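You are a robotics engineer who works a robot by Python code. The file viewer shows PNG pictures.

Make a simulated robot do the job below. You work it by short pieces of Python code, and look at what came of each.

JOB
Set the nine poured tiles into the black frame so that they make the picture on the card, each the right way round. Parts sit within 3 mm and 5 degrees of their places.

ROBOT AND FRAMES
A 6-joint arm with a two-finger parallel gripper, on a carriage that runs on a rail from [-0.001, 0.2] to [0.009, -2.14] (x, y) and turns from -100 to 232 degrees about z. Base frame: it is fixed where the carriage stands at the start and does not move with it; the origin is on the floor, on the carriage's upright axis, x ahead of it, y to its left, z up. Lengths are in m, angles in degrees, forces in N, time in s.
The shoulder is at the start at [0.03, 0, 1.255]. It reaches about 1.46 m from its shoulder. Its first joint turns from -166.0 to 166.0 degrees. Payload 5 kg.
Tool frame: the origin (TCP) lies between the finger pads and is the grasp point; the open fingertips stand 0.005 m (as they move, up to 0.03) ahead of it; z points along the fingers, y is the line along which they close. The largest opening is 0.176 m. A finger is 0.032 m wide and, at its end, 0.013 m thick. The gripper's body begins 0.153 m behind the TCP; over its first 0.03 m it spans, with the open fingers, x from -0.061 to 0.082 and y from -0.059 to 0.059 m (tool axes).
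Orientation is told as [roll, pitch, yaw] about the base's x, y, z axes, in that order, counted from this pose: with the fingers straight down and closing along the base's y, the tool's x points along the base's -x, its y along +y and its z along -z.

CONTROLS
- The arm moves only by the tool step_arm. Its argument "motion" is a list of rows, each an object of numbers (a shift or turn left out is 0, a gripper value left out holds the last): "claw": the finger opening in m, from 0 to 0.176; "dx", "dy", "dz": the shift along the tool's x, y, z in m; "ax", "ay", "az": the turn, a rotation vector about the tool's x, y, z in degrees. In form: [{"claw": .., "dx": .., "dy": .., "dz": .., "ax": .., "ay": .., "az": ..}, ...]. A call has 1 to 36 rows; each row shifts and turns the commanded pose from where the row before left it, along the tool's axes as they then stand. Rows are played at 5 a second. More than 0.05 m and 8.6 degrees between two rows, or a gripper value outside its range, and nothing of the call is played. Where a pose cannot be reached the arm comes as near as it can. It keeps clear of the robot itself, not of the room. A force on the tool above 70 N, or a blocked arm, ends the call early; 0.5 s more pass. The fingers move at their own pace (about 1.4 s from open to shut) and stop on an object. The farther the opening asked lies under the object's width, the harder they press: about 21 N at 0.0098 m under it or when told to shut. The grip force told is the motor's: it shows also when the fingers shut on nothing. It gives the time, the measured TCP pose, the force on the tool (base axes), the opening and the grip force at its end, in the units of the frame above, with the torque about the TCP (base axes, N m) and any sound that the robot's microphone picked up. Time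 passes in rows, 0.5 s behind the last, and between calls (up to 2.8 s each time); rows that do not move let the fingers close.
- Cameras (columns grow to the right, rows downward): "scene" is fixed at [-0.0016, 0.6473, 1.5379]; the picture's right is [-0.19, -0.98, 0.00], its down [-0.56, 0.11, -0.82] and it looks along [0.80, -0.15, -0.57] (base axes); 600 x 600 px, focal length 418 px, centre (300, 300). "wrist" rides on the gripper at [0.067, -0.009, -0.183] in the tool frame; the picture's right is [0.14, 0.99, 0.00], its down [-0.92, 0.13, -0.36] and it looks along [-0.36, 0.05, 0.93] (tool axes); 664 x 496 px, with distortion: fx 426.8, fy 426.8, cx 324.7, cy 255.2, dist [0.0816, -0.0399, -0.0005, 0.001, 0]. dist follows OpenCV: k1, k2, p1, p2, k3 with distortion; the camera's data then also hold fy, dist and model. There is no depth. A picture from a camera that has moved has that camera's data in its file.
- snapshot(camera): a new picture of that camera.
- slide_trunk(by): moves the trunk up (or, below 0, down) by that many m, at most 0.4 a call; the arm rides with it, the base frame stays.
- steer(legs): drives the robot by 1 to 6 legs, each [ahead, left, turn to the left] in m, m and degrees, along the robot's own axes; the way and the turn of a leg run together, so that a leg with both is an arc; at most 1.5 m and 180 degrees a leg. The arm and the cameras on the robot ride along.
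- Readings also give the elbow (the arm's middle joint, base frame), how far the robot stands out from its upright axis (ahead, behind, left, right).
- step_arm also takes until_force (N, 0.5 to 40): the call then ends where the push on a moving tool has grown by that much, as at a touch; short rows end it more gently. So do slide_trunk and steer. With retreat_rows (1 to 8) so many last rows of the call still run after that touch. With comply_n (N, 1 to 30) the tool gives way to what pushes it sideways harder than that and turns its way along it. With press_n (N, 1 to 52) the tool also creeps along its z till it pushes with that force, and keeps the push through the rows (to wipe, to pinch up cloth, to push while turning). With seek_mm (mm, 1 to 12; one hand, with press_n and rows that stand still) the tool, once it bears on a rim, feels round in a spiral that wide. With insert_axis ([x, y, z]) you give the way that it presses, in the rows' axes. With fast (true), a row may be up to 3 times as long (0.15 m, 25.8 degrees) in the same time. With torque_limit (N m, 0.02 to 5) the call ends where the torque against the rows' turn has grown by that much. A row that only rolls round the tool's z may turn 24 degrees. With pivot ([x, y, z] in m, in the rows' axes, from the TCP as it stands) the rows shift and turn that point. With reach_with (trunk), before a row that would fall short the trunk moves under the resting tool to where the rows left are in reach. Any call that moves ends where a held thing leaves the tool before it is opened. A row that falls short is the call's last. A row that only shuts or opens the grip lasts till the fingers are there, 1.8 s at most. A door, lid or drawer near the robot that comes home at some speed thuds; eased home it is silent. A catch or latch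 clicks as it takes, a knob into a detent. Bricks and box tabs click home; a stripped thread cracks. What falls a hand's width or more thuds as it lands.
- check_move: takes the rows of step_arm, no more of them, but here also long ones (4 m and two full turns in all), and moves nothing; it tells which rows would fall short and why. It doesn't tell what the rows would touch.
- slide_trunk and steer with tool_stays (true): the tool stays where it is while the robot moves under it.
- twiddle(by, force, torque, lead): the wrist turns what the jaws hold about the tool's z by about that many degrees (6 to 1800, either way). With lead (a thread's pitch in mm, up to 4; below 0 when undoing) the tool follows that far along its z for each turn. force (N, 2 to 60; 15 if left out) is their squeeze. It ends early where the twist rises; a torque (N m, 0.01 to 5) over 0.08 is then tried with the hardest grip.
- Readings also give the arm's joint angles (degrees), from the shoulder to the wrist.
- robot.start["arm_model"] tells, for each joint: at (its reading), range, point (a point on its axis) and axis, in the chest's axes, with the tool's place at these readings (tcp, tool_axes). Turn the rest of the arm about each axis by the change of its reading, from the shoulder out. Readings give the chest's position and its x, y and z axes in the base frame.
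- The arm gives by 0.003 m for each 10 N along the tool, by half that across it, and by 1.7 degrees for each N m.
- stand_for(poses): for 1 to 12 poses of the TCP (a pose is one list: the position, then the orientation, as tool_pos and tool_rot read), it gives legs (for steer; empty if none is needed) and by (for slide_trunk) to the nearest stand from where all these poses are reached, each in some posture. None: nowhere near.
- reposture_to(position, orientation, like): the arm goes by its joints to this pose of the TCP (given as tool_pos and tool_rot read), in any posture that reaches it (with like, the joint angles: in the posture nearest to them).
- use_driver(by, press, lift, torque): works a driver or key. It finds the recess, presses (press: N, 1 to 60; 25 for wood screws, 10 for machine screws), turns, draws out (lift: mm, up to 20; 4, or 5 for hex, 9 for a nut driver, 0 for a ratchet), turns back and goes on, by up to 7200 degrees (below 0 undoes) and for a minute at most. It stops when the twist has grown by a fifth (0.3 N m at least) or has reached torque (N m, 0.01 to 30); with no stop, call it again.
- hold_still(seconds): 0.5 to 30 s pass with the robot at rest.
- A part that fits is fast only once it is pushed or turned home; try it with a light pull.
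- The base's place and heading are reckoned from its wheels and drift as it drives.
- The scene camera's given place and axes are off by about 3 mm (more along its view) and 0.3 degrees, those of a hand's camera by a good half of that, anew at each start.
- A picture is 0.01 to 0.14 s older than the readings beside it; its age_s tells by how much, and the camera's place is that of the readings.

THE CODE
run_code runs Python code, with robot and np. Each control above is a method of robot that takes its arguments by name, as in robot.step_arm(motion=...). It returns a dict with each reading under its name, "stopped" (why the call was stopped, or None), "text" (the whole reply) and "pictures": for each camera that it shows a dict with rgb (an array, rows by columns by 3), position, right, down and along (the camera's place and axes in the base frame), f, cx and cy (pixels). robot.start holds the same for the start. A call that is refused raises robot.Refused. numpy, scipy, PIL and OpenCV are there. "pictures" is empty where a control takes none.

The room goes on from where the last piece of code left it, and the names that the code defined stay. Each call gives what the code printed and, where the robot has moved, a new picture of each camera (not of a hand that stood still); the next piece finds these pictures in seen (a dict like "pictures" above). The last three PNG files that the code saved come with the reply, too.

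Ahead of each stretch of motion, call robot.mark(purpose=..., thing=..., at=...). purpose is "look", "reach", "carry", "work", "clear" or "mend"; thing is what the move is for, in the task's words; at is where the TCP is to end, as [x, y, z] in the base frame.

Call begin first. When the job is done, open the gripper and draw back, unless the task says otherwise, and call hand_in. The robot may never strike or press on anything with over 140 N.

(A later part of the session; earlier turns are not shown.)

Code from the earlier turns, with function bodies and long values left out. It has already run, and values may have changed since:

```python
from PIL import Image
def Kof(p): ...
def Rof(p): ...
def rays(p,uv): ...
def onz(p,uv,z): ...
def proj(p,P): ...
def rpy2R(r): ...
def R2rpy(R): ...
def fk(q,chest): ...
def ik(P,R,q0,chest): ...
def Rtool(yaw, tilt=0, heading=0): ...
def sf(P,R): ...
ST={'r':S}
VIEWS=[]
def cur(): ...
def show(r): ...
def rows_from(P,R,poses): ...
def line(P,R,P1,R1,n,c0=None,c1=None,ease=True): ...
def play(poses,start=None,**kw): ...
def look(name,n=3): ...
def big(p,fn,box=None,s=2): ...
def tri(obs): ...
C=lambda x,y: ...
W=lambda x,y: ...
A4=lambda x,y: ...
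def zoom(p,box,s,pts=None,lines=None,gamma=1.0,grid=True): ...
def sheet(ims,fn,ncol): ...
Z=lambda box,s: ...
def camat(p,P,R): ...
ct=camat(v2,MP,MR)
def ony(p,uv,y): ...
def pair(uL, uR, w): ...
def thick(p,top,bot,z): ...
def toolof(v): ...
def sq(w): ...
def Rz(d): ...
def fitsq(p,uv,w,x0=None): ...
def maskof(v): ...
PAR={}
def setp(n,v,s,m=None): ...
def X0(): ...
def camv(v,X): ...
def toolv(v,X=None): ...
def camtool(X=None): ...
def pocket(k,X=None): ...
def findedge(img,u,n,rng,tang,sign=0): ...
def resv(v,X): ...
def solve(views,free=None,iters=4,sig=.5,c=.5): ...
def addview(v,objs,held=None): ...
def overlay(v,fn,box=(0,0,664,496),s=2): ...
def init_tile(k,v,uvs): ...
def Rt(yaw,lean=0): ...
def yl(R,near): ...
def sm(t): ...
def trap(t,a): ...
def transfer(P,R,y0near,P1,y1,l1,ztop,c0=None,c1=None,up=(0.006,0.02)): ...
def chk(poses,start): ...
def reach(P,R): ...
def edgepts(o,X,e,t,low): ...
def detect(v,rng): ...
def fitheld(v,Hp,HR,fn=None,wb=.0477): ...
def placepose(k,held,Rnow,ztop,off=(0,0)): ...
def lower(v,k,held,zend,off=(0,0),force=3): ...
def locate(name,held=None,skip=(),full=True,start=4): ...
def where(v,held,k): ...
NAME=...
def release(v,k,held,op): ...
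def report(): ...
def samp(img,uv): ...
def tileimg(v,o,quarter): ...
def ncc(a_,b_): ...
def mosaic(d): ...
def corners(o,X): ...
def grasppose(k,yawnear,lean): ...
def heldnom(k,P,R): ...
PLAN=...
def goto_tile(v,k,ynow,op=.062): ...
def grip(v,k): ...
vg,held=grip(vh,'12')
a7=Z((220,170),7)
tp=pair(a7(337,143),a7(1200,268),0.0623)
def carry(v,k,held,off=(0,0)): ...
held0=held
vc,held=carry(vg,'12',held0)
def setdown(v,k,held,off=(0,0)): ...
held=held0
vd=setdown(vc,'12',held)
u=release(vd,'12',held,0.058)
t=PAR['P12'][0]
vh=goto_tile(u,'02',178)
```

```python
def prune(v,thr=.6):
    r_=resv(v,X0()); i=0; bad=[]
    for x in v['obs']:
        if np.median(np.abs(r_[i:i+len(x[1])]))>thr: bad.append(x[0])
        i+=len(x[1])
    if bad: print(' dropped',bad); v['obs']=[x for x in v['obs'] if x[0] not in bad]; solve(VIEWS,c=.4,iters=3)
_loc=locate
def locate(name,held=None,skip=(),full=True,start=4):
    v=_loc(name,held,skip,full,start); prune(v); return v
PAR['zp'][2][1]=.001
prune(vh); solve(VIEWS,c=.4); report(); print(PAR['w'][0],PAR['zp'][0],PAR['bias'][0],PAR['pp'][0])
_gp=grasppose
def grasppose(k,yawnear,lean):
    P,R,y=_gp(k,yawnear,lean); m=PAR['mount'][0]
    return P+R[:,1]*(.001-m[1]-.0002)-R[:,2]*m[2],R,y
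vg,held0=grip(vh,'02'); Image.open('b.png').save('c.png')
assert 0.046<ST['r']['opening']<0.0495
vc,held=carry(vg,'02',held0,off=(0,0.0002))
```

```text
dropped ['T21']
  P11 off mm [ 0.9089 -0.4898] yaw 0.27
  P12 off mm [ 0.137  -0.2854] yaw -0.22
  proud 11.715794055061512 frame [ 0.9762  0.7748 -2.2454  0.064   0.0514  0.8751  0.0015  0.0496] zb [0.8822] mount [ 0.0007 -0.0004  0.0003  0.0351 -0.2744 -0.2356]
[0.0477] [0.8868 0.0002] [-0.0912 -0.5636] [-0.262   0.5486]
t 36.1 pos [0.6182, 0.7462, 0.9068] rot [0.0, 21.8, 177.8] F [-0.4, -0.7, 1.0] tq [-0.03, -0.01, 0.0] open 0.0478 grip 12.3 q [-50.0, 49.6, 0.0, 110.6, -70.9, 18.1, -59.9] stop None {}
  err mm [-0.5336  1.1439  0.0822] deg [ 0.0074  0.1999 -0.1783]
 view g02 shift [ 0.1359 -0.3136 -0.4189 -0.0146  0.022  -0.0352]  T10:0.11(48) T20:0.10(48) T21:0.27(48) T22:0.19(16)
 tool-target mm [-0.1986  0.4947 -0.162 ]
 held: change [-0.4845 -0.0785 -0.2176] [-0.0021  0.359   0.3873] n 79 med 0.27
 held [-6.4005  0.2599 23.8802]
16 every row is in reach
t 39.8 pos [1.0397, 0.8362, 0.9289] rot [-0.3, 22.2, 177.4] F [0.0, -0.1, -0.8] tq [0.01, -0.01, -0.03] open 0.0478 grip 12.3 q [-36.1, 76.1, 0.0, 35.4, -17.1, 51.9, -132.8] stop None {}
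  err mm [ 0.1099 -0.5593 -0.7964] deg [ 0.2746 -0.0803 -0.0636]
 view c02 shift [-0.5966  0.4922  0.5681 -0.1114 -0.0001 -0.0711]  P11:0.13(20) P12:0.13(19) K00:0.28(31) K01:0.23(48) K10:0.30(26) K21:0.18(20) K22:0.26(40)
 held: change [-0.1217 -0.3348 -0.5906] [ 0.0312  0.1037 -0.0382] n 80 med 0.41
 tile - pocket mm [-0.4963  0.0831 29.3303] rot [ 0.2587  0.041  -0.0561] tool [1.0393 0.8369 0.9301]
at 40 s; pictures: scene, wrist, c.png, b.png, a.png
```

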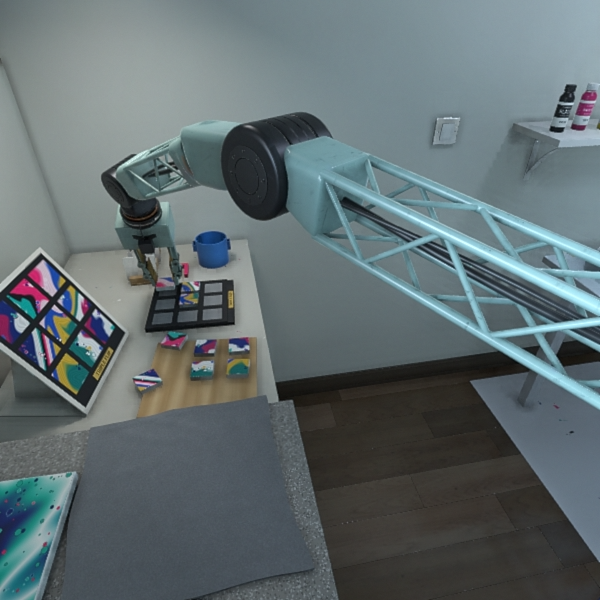

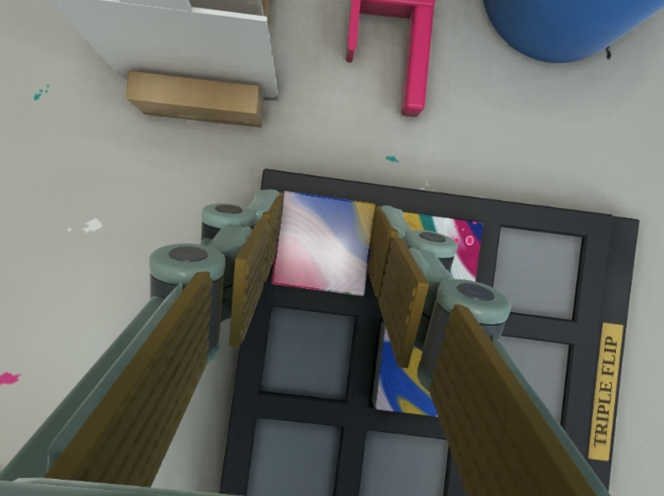

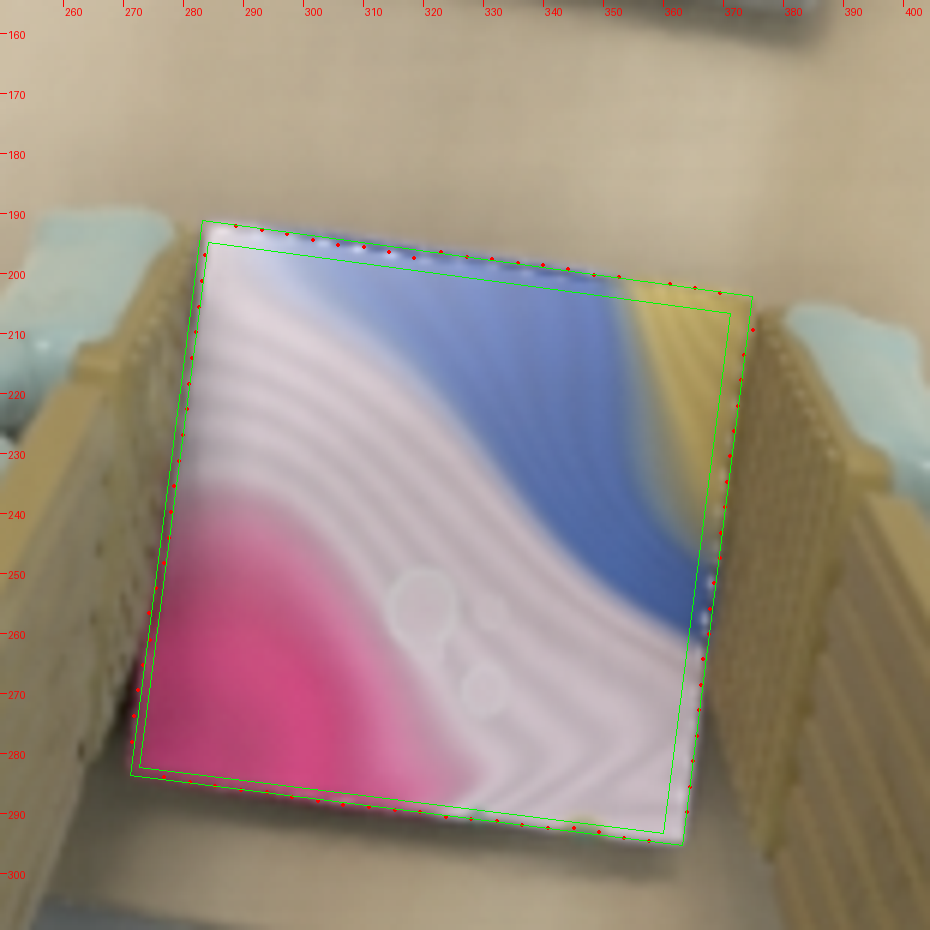

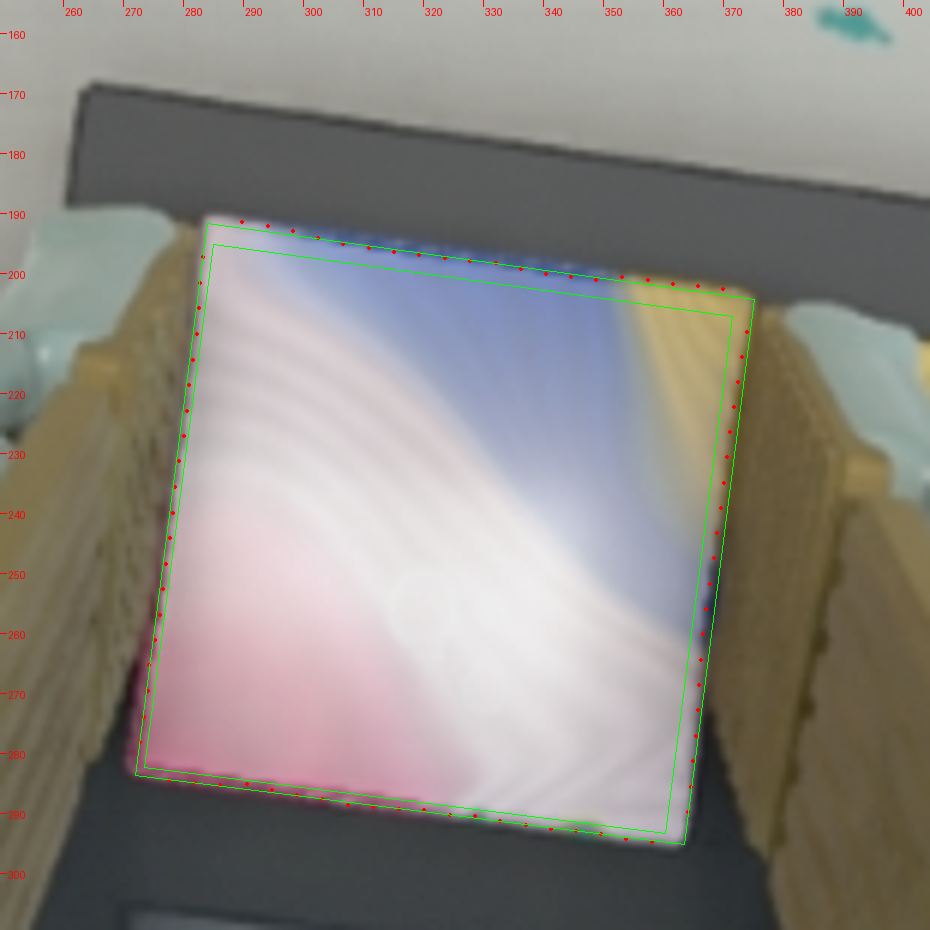

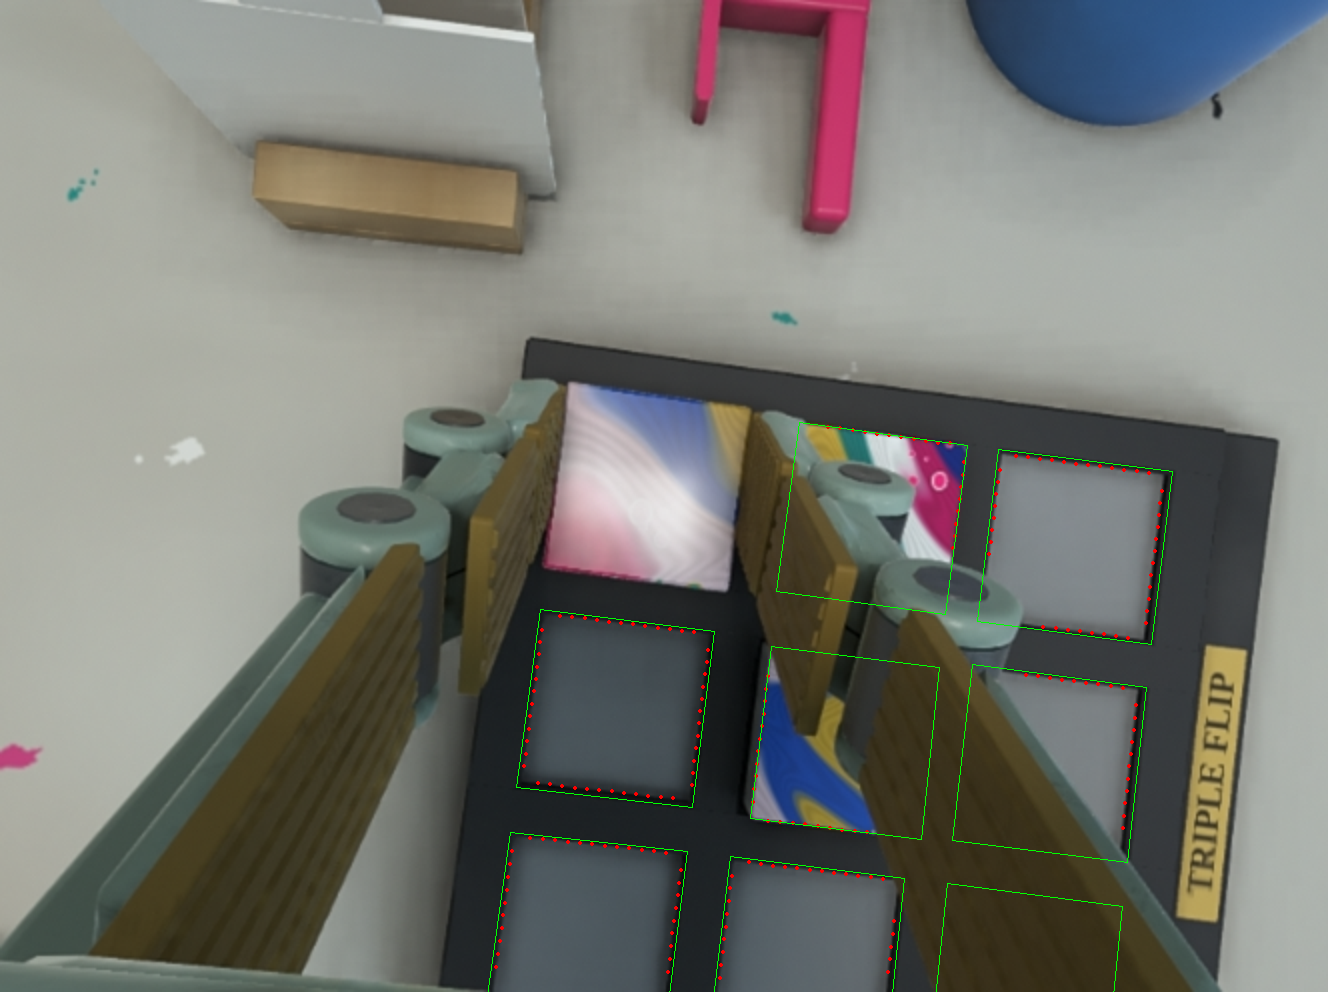

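```python
held=held0; where(vc,held,'02')
vd=setdown(vc,'02',held,off=(0,0.0002))
```

```text
tile - pocket mm [-0.3622  0.4105 29.9224] rot [ 0.2275 -0.0628 -0.0183] tool [1.0393 0.8369 0.9301]
t 41.5 pos [1.0409, 0.8366, 0.9107] rot [-0.3, 22.2, 177.4] F [0.3, -0.9, -0.5] tq [0.02, -0.01, 0.03] open 0.0478 grip 12.5 q [-36.1, 77.2, 0.0, 35.0, -17.3, 51.3, -132.5] stop stopped in row 6: the force on the tool changed by as much as was asked; the commanded pose now lies on the row's line, as far along as the tool got {}
  err mm [ 1.1755 -0.1408  3.0658] deg [ 0.3384 -0.0831 -0.0627]
 view d02 shift [ 0.3792  0.0927  0.1693 -0.1055 -0.0825 -0.0645]  P11:0.17(17) P12:0.12(20) K00:0.30(25) K01:0.14(48) K10:0.67(18) K21:0.10(23) K22:0.25(44)
 dropped ['K10']
 tile - pocket mm [ 0.3627  0.4168 11.5955] rot [ 0.1691 -0.0517  0.0211] tool [1.04   0.8369 0.9114]
at 42 s; pictures: scene, wrist, b.png
```

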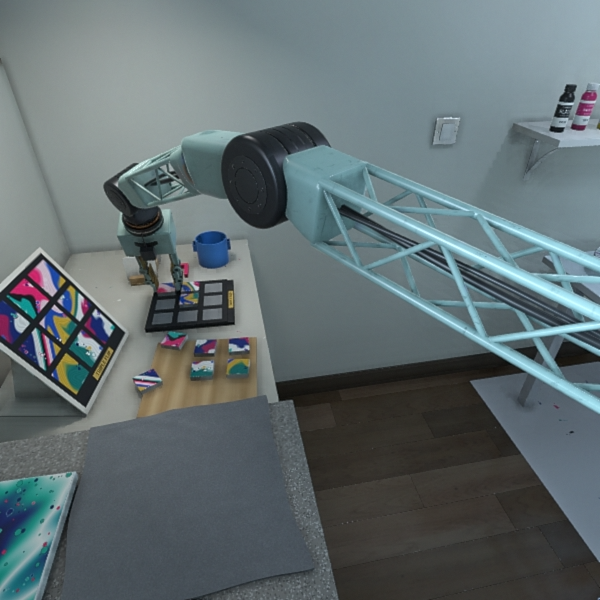

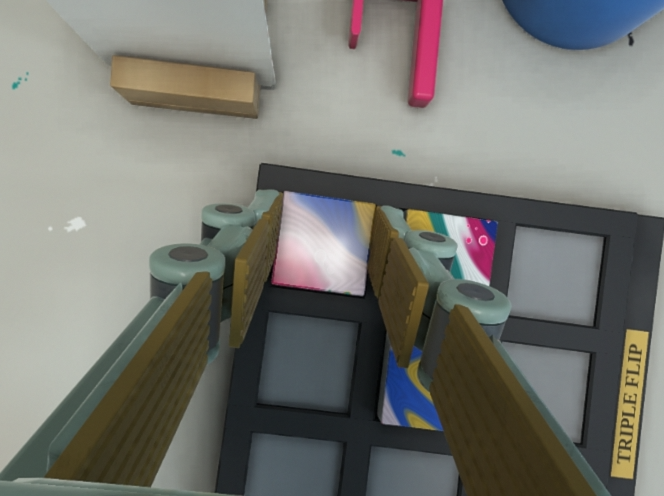

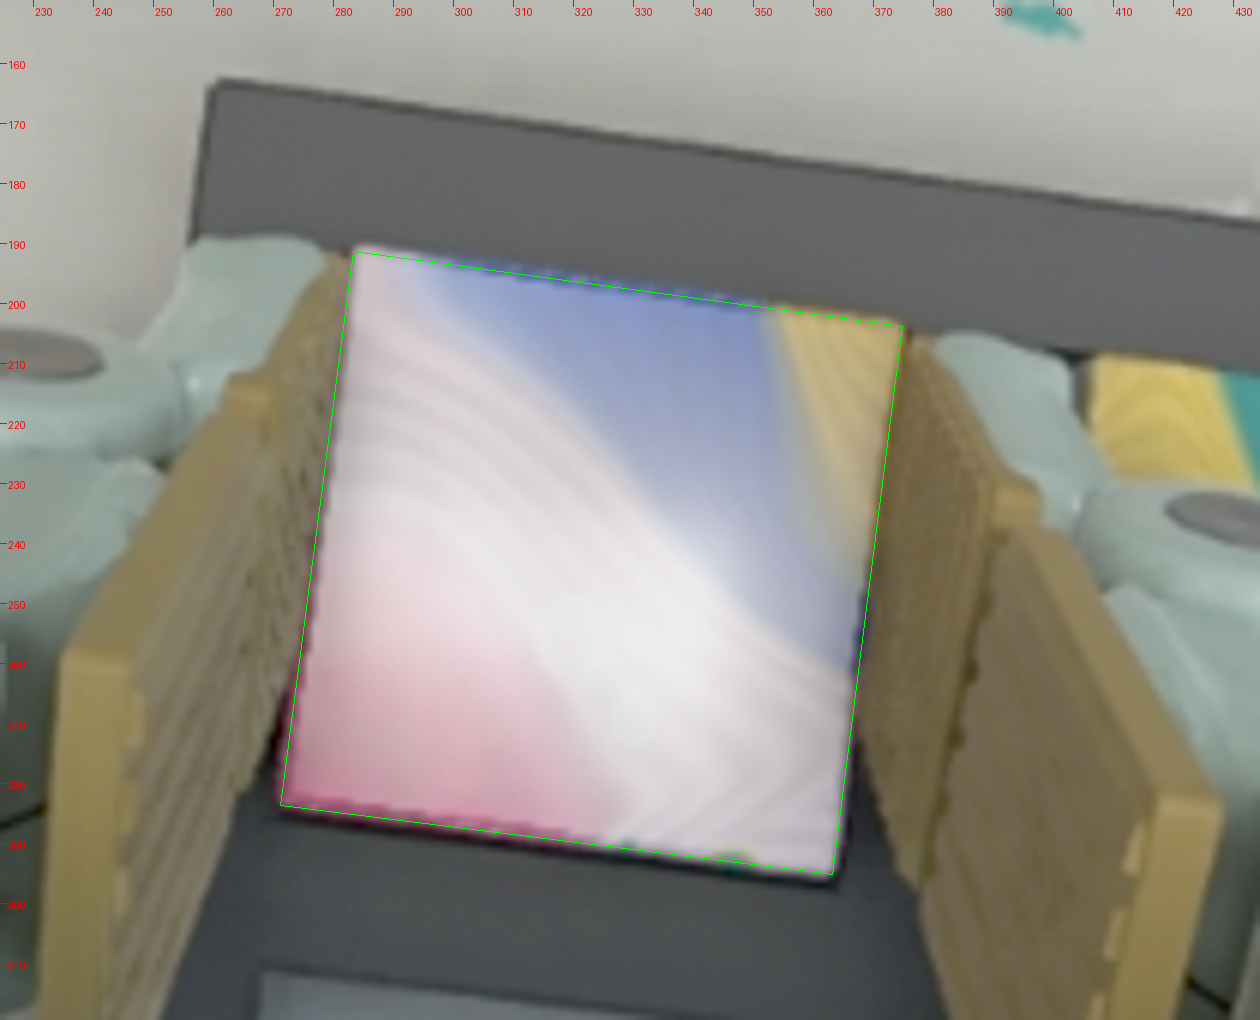

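```python
def presson(v,k,held,n=3,f=5):
    st=toolv(v); r=play([(st[0]-[0,0,.001*i],st[1],None) for i in range(1,n+1)],start=st,until_force=f)
    d=locate('e'+k,held,skip=['K'+k]); where(d,held,k); c=held[0]+sq(.0477)@held[1].T
    zoom(d,(225,150,435,320),6,lines=[proj(camtool(),c[[0,1,2,3,0]])],gamma=.6).save('b.png'); return d
vd0=vd; vd=presson(vd0,'02',held)
```

```text
t 42.3 pos [1.0402, 0.8366, 0.9101] rot [-0.2, 22.1, 177.4] F [0.9, -0.3, 2.5] tq [-0.02, -0.02, 0.02] open 0.0478 grip 12.2 q [-36.1, 77.4, 0.0, 34.6, -17.3, 51.4, -132.6] stop None {}
  err mm [ 0.2477 -0.2897  1.6539] deg [ 0.0835  0.0793 -0.1368]
 view e02 shift [ 0.2807  0.1359 -0.2485 -0.0947 -0.0703 -0.0333]  P11:0.21(17) P12:0.09(20) K00:0.26(24) K01:0.17(48) K10:0.53(18) K21:0.10(24) K22:0.32(44)
 tile - pocket mm [0.3107 0.4314 9.456 ] rot [ 0.0629 -0.0667 -0.002 ] tool [1.0398 0.8369 0.9093]
at 42 s; pictures: scene, wrist, b.png
```

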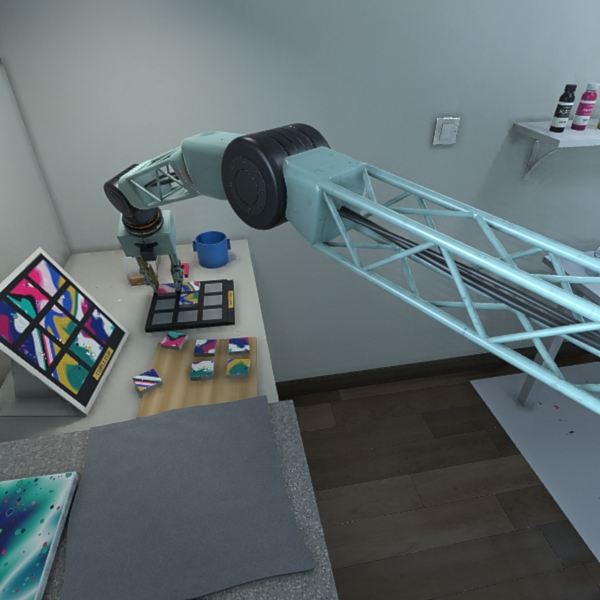

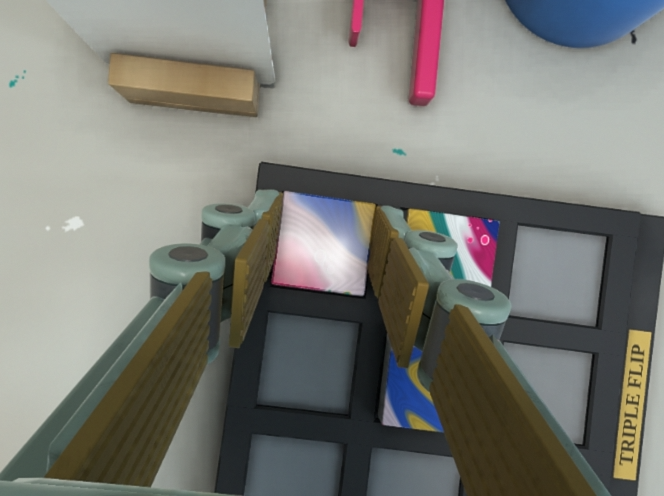

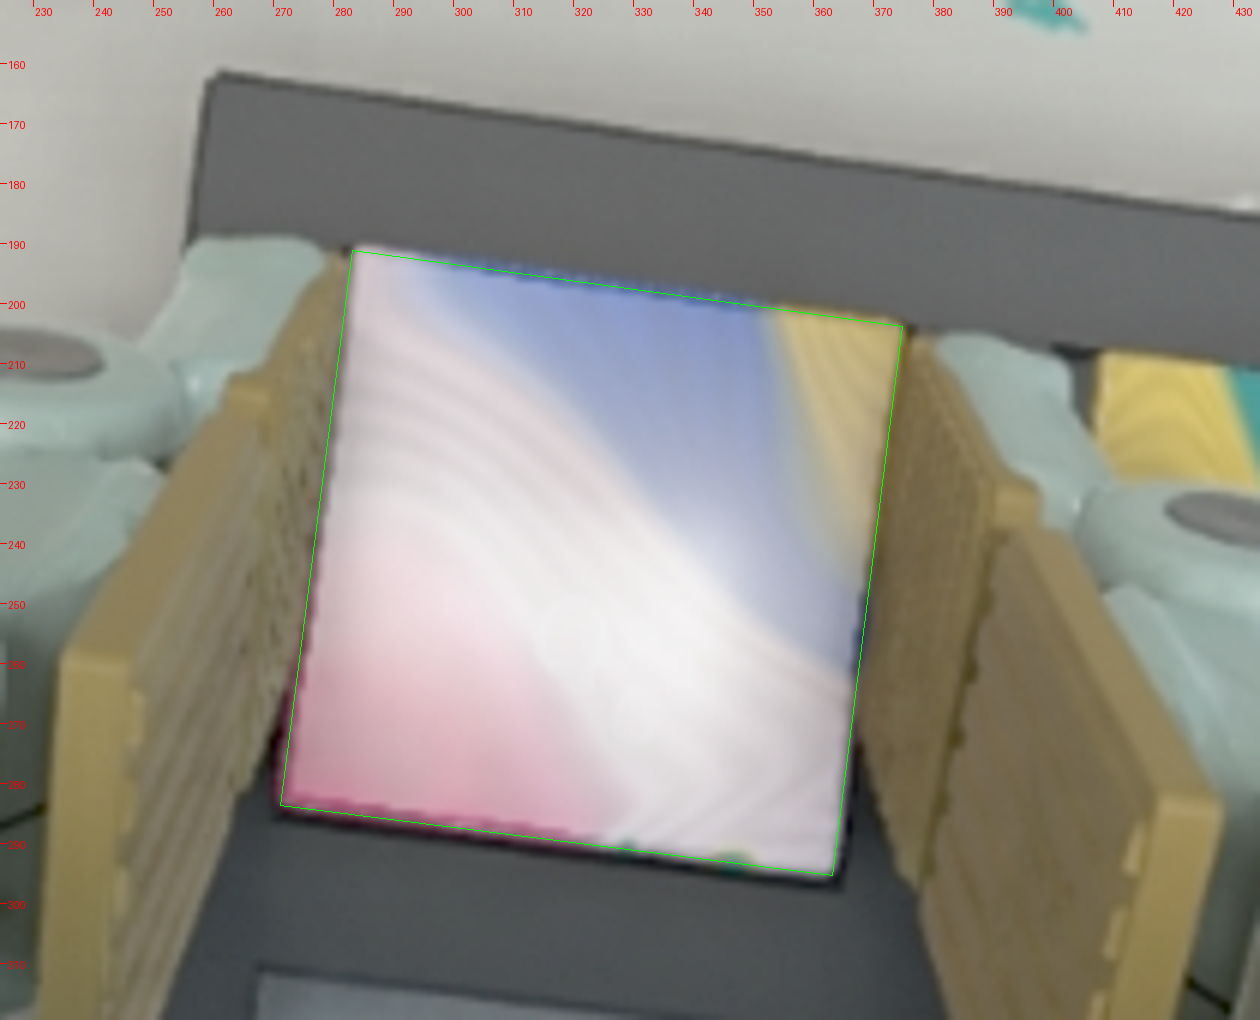

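```python
def setdown(v,k,held,off=(0,0)):
    r=lower(v,k,held,PAR['frame'][0][5]+.008,off,force=5)
    d=locate('d'+k,held,skip=['K'+k]); where(d,held,k)
    c=held[0]+sq(.0477)@held[1].T
    zoom(d,(225,150,435,320),6,lines=[proj(camtool(),c[[0,1,2,3,0]])],gamma=.6).save('b.png'); return d
u=release(vd,'02',held,0.0512); overlay(u,'c.png',(180,100,664,496),2)
t=PAR['P02'][0]; assert np.abs(t[:2]-pocket('02')[:2]).max()<.002 and ST['r']['finger_force']<1
vh=goto_tile(u,'21',178,op=.060); overlay(vh,'a.png')
print(toolv(vh)[0]-grasppose('21',*PLAN['21'][:2])[0])
```

```text
t 44.1 pos [1.0399, 0.8372, 0.9438] rot [-0.2, 22.2, 177.4] F [0.6, -0.6, -0.1] tq [0.02, -0.01, -0.01] open 0.051 grip 0.0 q [-36.1, 75.4, 0.0, 35.2, -17.0, 52.8, -133.1] stop None {}
  err mm [ 0.0936  0.2568 -0.4633] deg [ 0.1857 -0.0099 -0.1226]
 view u02 shift [ 0.3465  0.0704 -0.1347 -0.0392 -0.0721 -0.0109]  P11:0.11(22) P12:0.12(8) P02:0.26(39) K00:0.19(34) K01:0.15(48) K10:0.18(32) K21:0.17(6) K22:0.20(32)
  P11 off mm [ 0.7248 -0.5105] yaw 0.19
  P12 off mm [ 0.0358 -0.1767] yaw -0.37
  P02 off mm [0.1248 0.4437] yaw -0.15
  proud 10.890415779868823 frame [ 0.9761  0.7747 -2.2301  0.064   0.0514  0.8752  0.0015  0.0495] zb [0.8822] mount [ 0.0006 -0.0006  0.0006 -0.0529 -0.2568 -0.2582]
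13 every row is in reach
t 47.7 pos [0.6977, 0.7387, 0.932] rot [0.3, 0.1, 85.3] F [1.2, 0.1, 0.3] tq [0.01, -0.02, -0.01] open 0.0605 grip 0.1 q [-39.1, 52.7, 0.0, 90.2, 0.2, 37.2, -46.4] stop None {}
  err mm [0.5667 0.9263 2.7744] deg [-0.0749  0.3072  0.0858]
 view h21 shift [-0.8496 -0.948   0.6979  0.0626  0.0416 -0.0524]  T00:0.24(28) T01:0.15(13) T10:0.18(48) T20:0.25(44) T21:0.15(40) T22:0.09(31) K00:0.05(15) K10:0.11(3)
[0.0015 0.0006 0.0281]
at 48 s; pictures: scene, wrist, c.png, a.png
```

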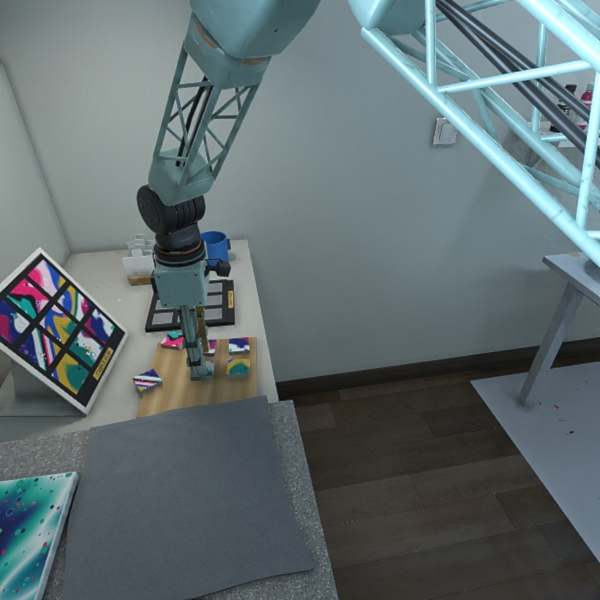

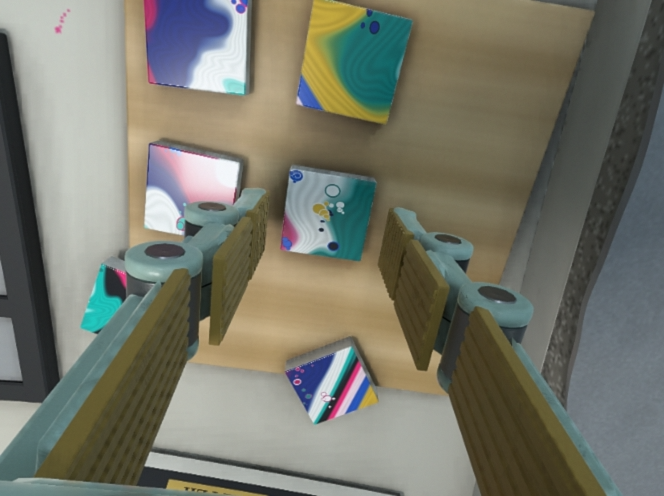

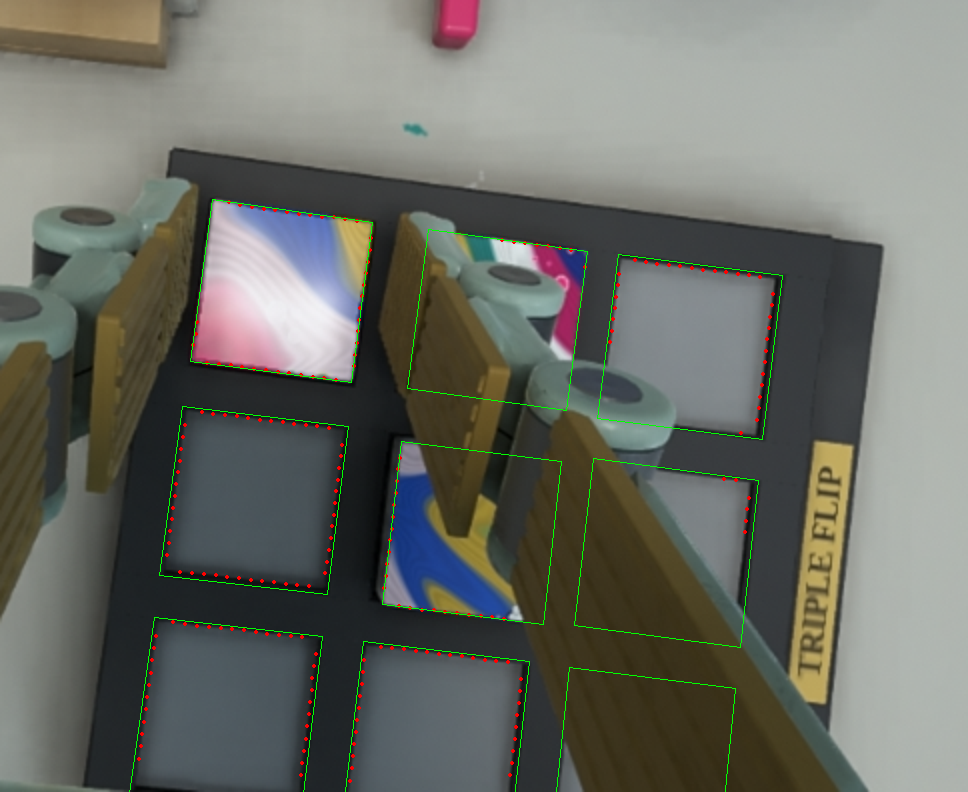

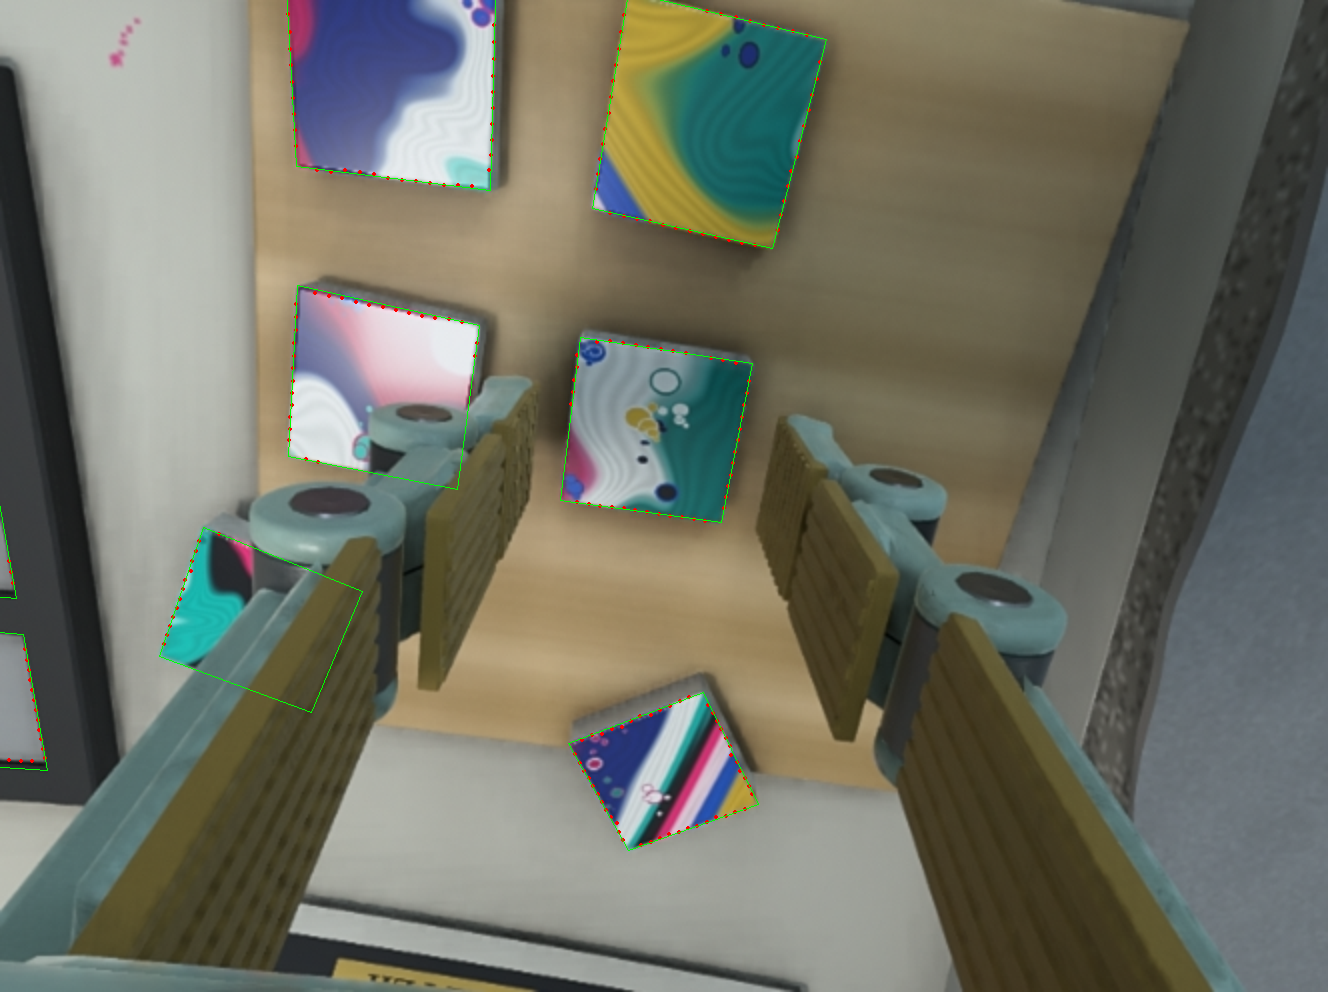

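```python
vg,held0=grip(vh,'21'); Image.open('b.png').save('c.png')
assert 0.046<ST['r']['opening']<0.0495
vc,held=carry(vg,'21',held0); where(vc,held0,'21')
```

```text
t 49.2 pos [0.6957, 0.738, 0.9018] rot [-0.1, 0.3, 84.8] F [-0.8, -0.2, 0.4] tq [-0.01, 0.06, 0.02] open 0.0479 grip 14.2 q [-39.3, 54.5, 0.0, 90.6, -0.4, 35.0, -45.2] stop None {}
  err mm [-1.8176  0.1811 -2.4399] deg [-0.3076 -0.0734 -0.355 ]
 view g21 shift [ 0.2912  0.931  -0.2039  0.1005 -0.0611  0.017 ]  T00:0.15(30) T01:0.08(26) T10:0.15(48) T20:0.26(37) T22:0.09(29)
 tool-target mm [-1.5606 -0.317  -1.2609]
 held: change [-2.0057  0.0319  0.0074] [-0.0521  0.1228  0.3141] n 78 med 0.19
 held [-0.474   0.2779 20.9313]
11 every row is in reach
t 51.9 pos [0.9733, 0.7103, 0.9268] rot [-0.1, -0.1, 87.6] F [0.1, 0.0, 0.6] tq [-0.03, 0.0, -0.03] open 0.0479 grip 12.2 q [-28.6, 71.6, 0.0, 43.5, 0.1, 64.8, -59.1] stop None {}
  err mm [-0.6305 -0.031   0.6154] deg [ 0.3116 -0.1133  0.0654]
 view c21 shift [ 0.418  -0.4663 -0.4129 -0.0691  0.0512 -0.0679]  T00:0.20(20) T01:0.12(30) P11:0.13(48) P02:0.16(24) K00:0.08(41) K01:0.22(48) K10:0.16(13) K20:0.06(26) K22:0.07(27)
 held: change [ 0.141   0.2642 -0.0169] [ 0.0177 -0.25    0.0503] n 75 med 0.43
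 tile - pocket mm [ 0.0963 -0.0901 29.68  ] rot [ 0.3875 -0.0625  0.1435] tool [0.9739 0.7099 0.9265]
 tile - pocket mm [-0.0544 -0.349  29.6956] rot [0.3698 0.1878 0.0948] tool [0.9739 0.7099 0.9265]
at 52 s; pictures: scene, wrist, c.png, b.png, a.png
```

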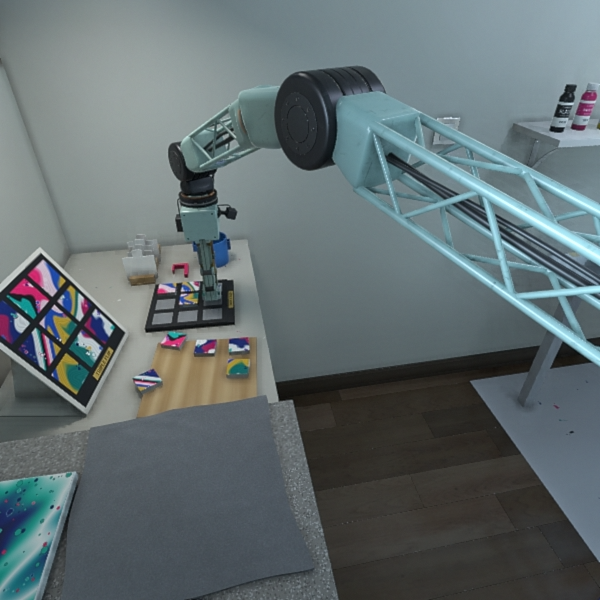

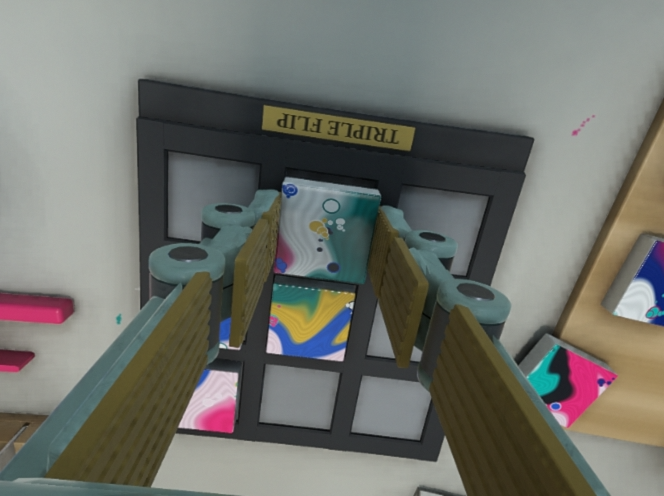

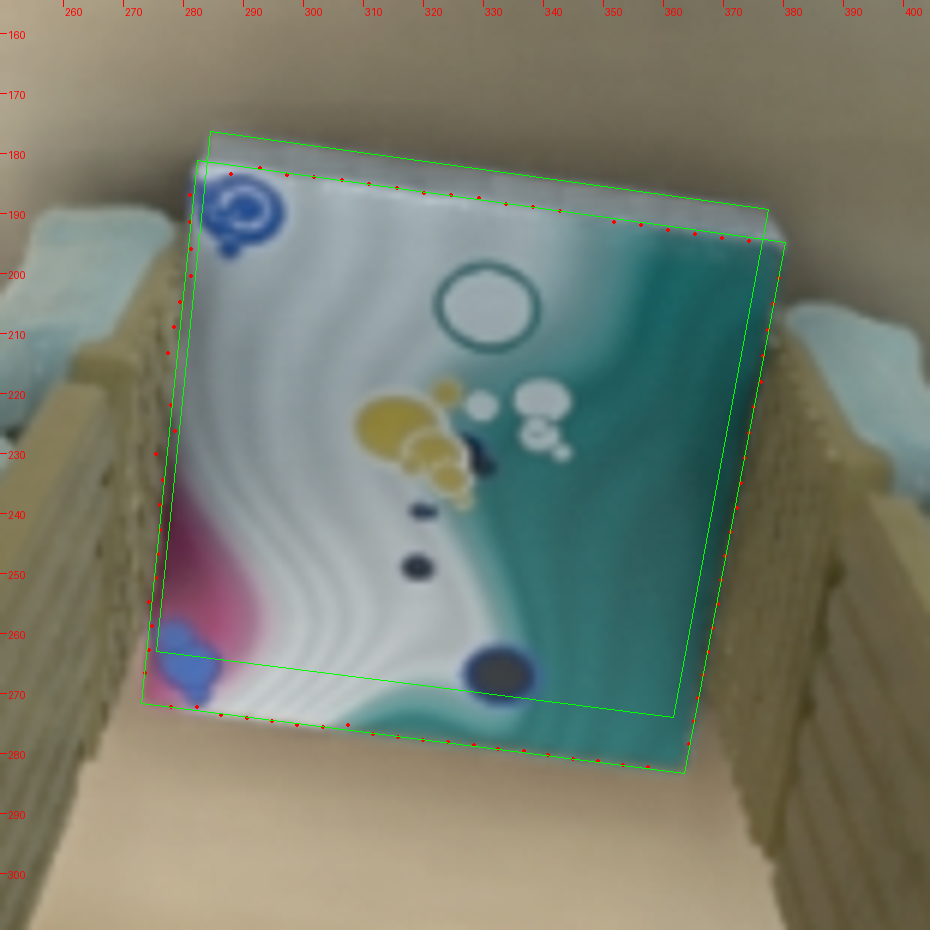

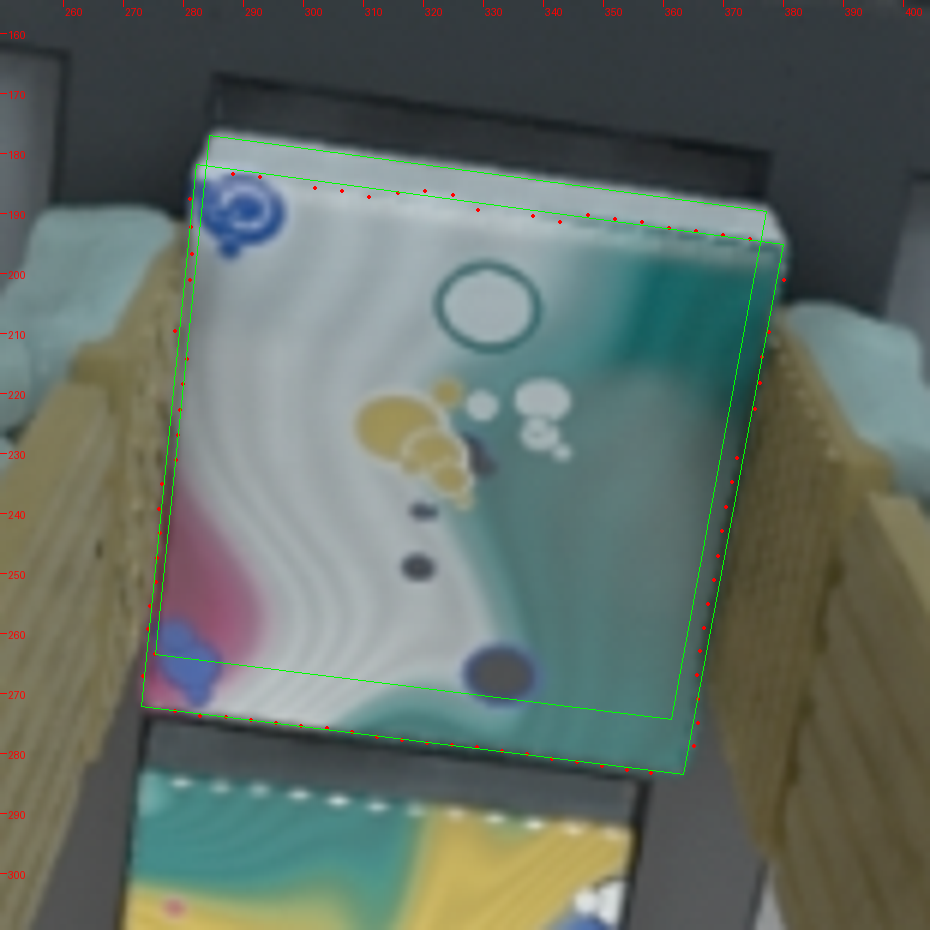

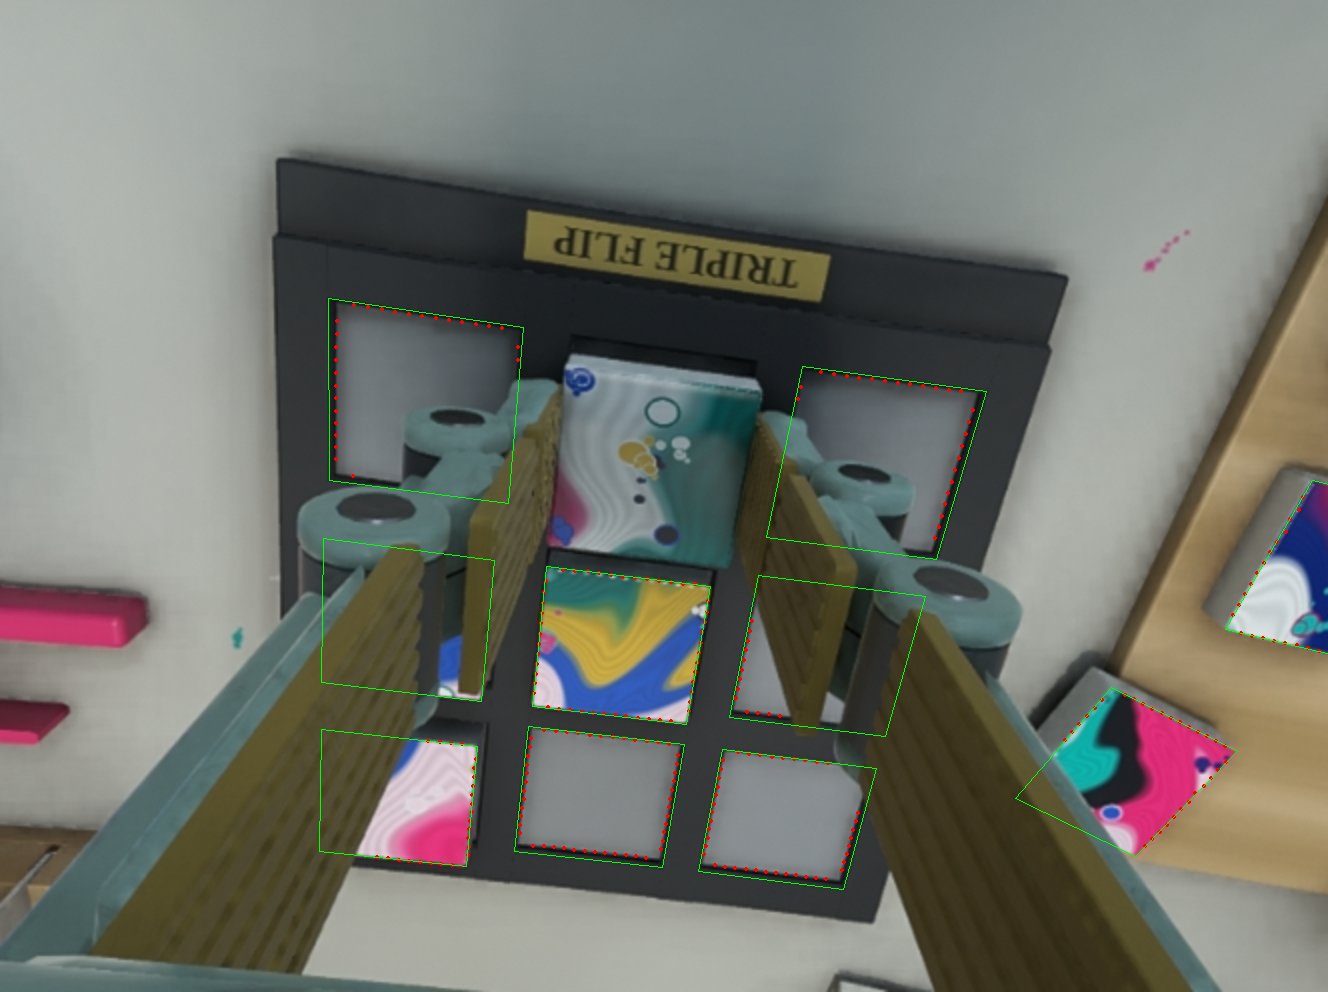

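```python
held=held0; vd=setdown(vc,'21',held)
```

```text
t 54.2 pos [0.9737, 0.7112, 0.9074] rot [-0.5, 0.6, 87.7] F [0.2, 0.3, -0.4] tq [0.01, -0.01, 0.0] open 0.0479 grip 12.3 q [-28.9, 72.8, 0.0, 43.1, -0.8, 64.1, -58.5] stop stopped in row 8: the force on the tool changed by as much as was asked; the commanded pose now lies on the row's line, as far along as the tool got {}
  err mm [-0.1804  0.7723  2.6187] deg [-0.398  -0.3329  0.1572]
 view d21 shift [-0.5161 -0.7623 -0.0602  0.0045 -0.0809  0.0201]  T00:0.04(8) T01:0.14(30) P11:0.12(48) P12:0.29(4) P02:0.11(24) K00:0.09(41) K01:0.15(48) K10:0.17(16) K20:0.08(24) K22:0.07(25)
 tile - pocket mm [ 0.5951  0.7592 10.833 ] rot [-0.3163 -0.2966  0.1324] tool [0.9745 0.7114 0.9079]
at 54 s; pictures: scene, wrist, b.png
```

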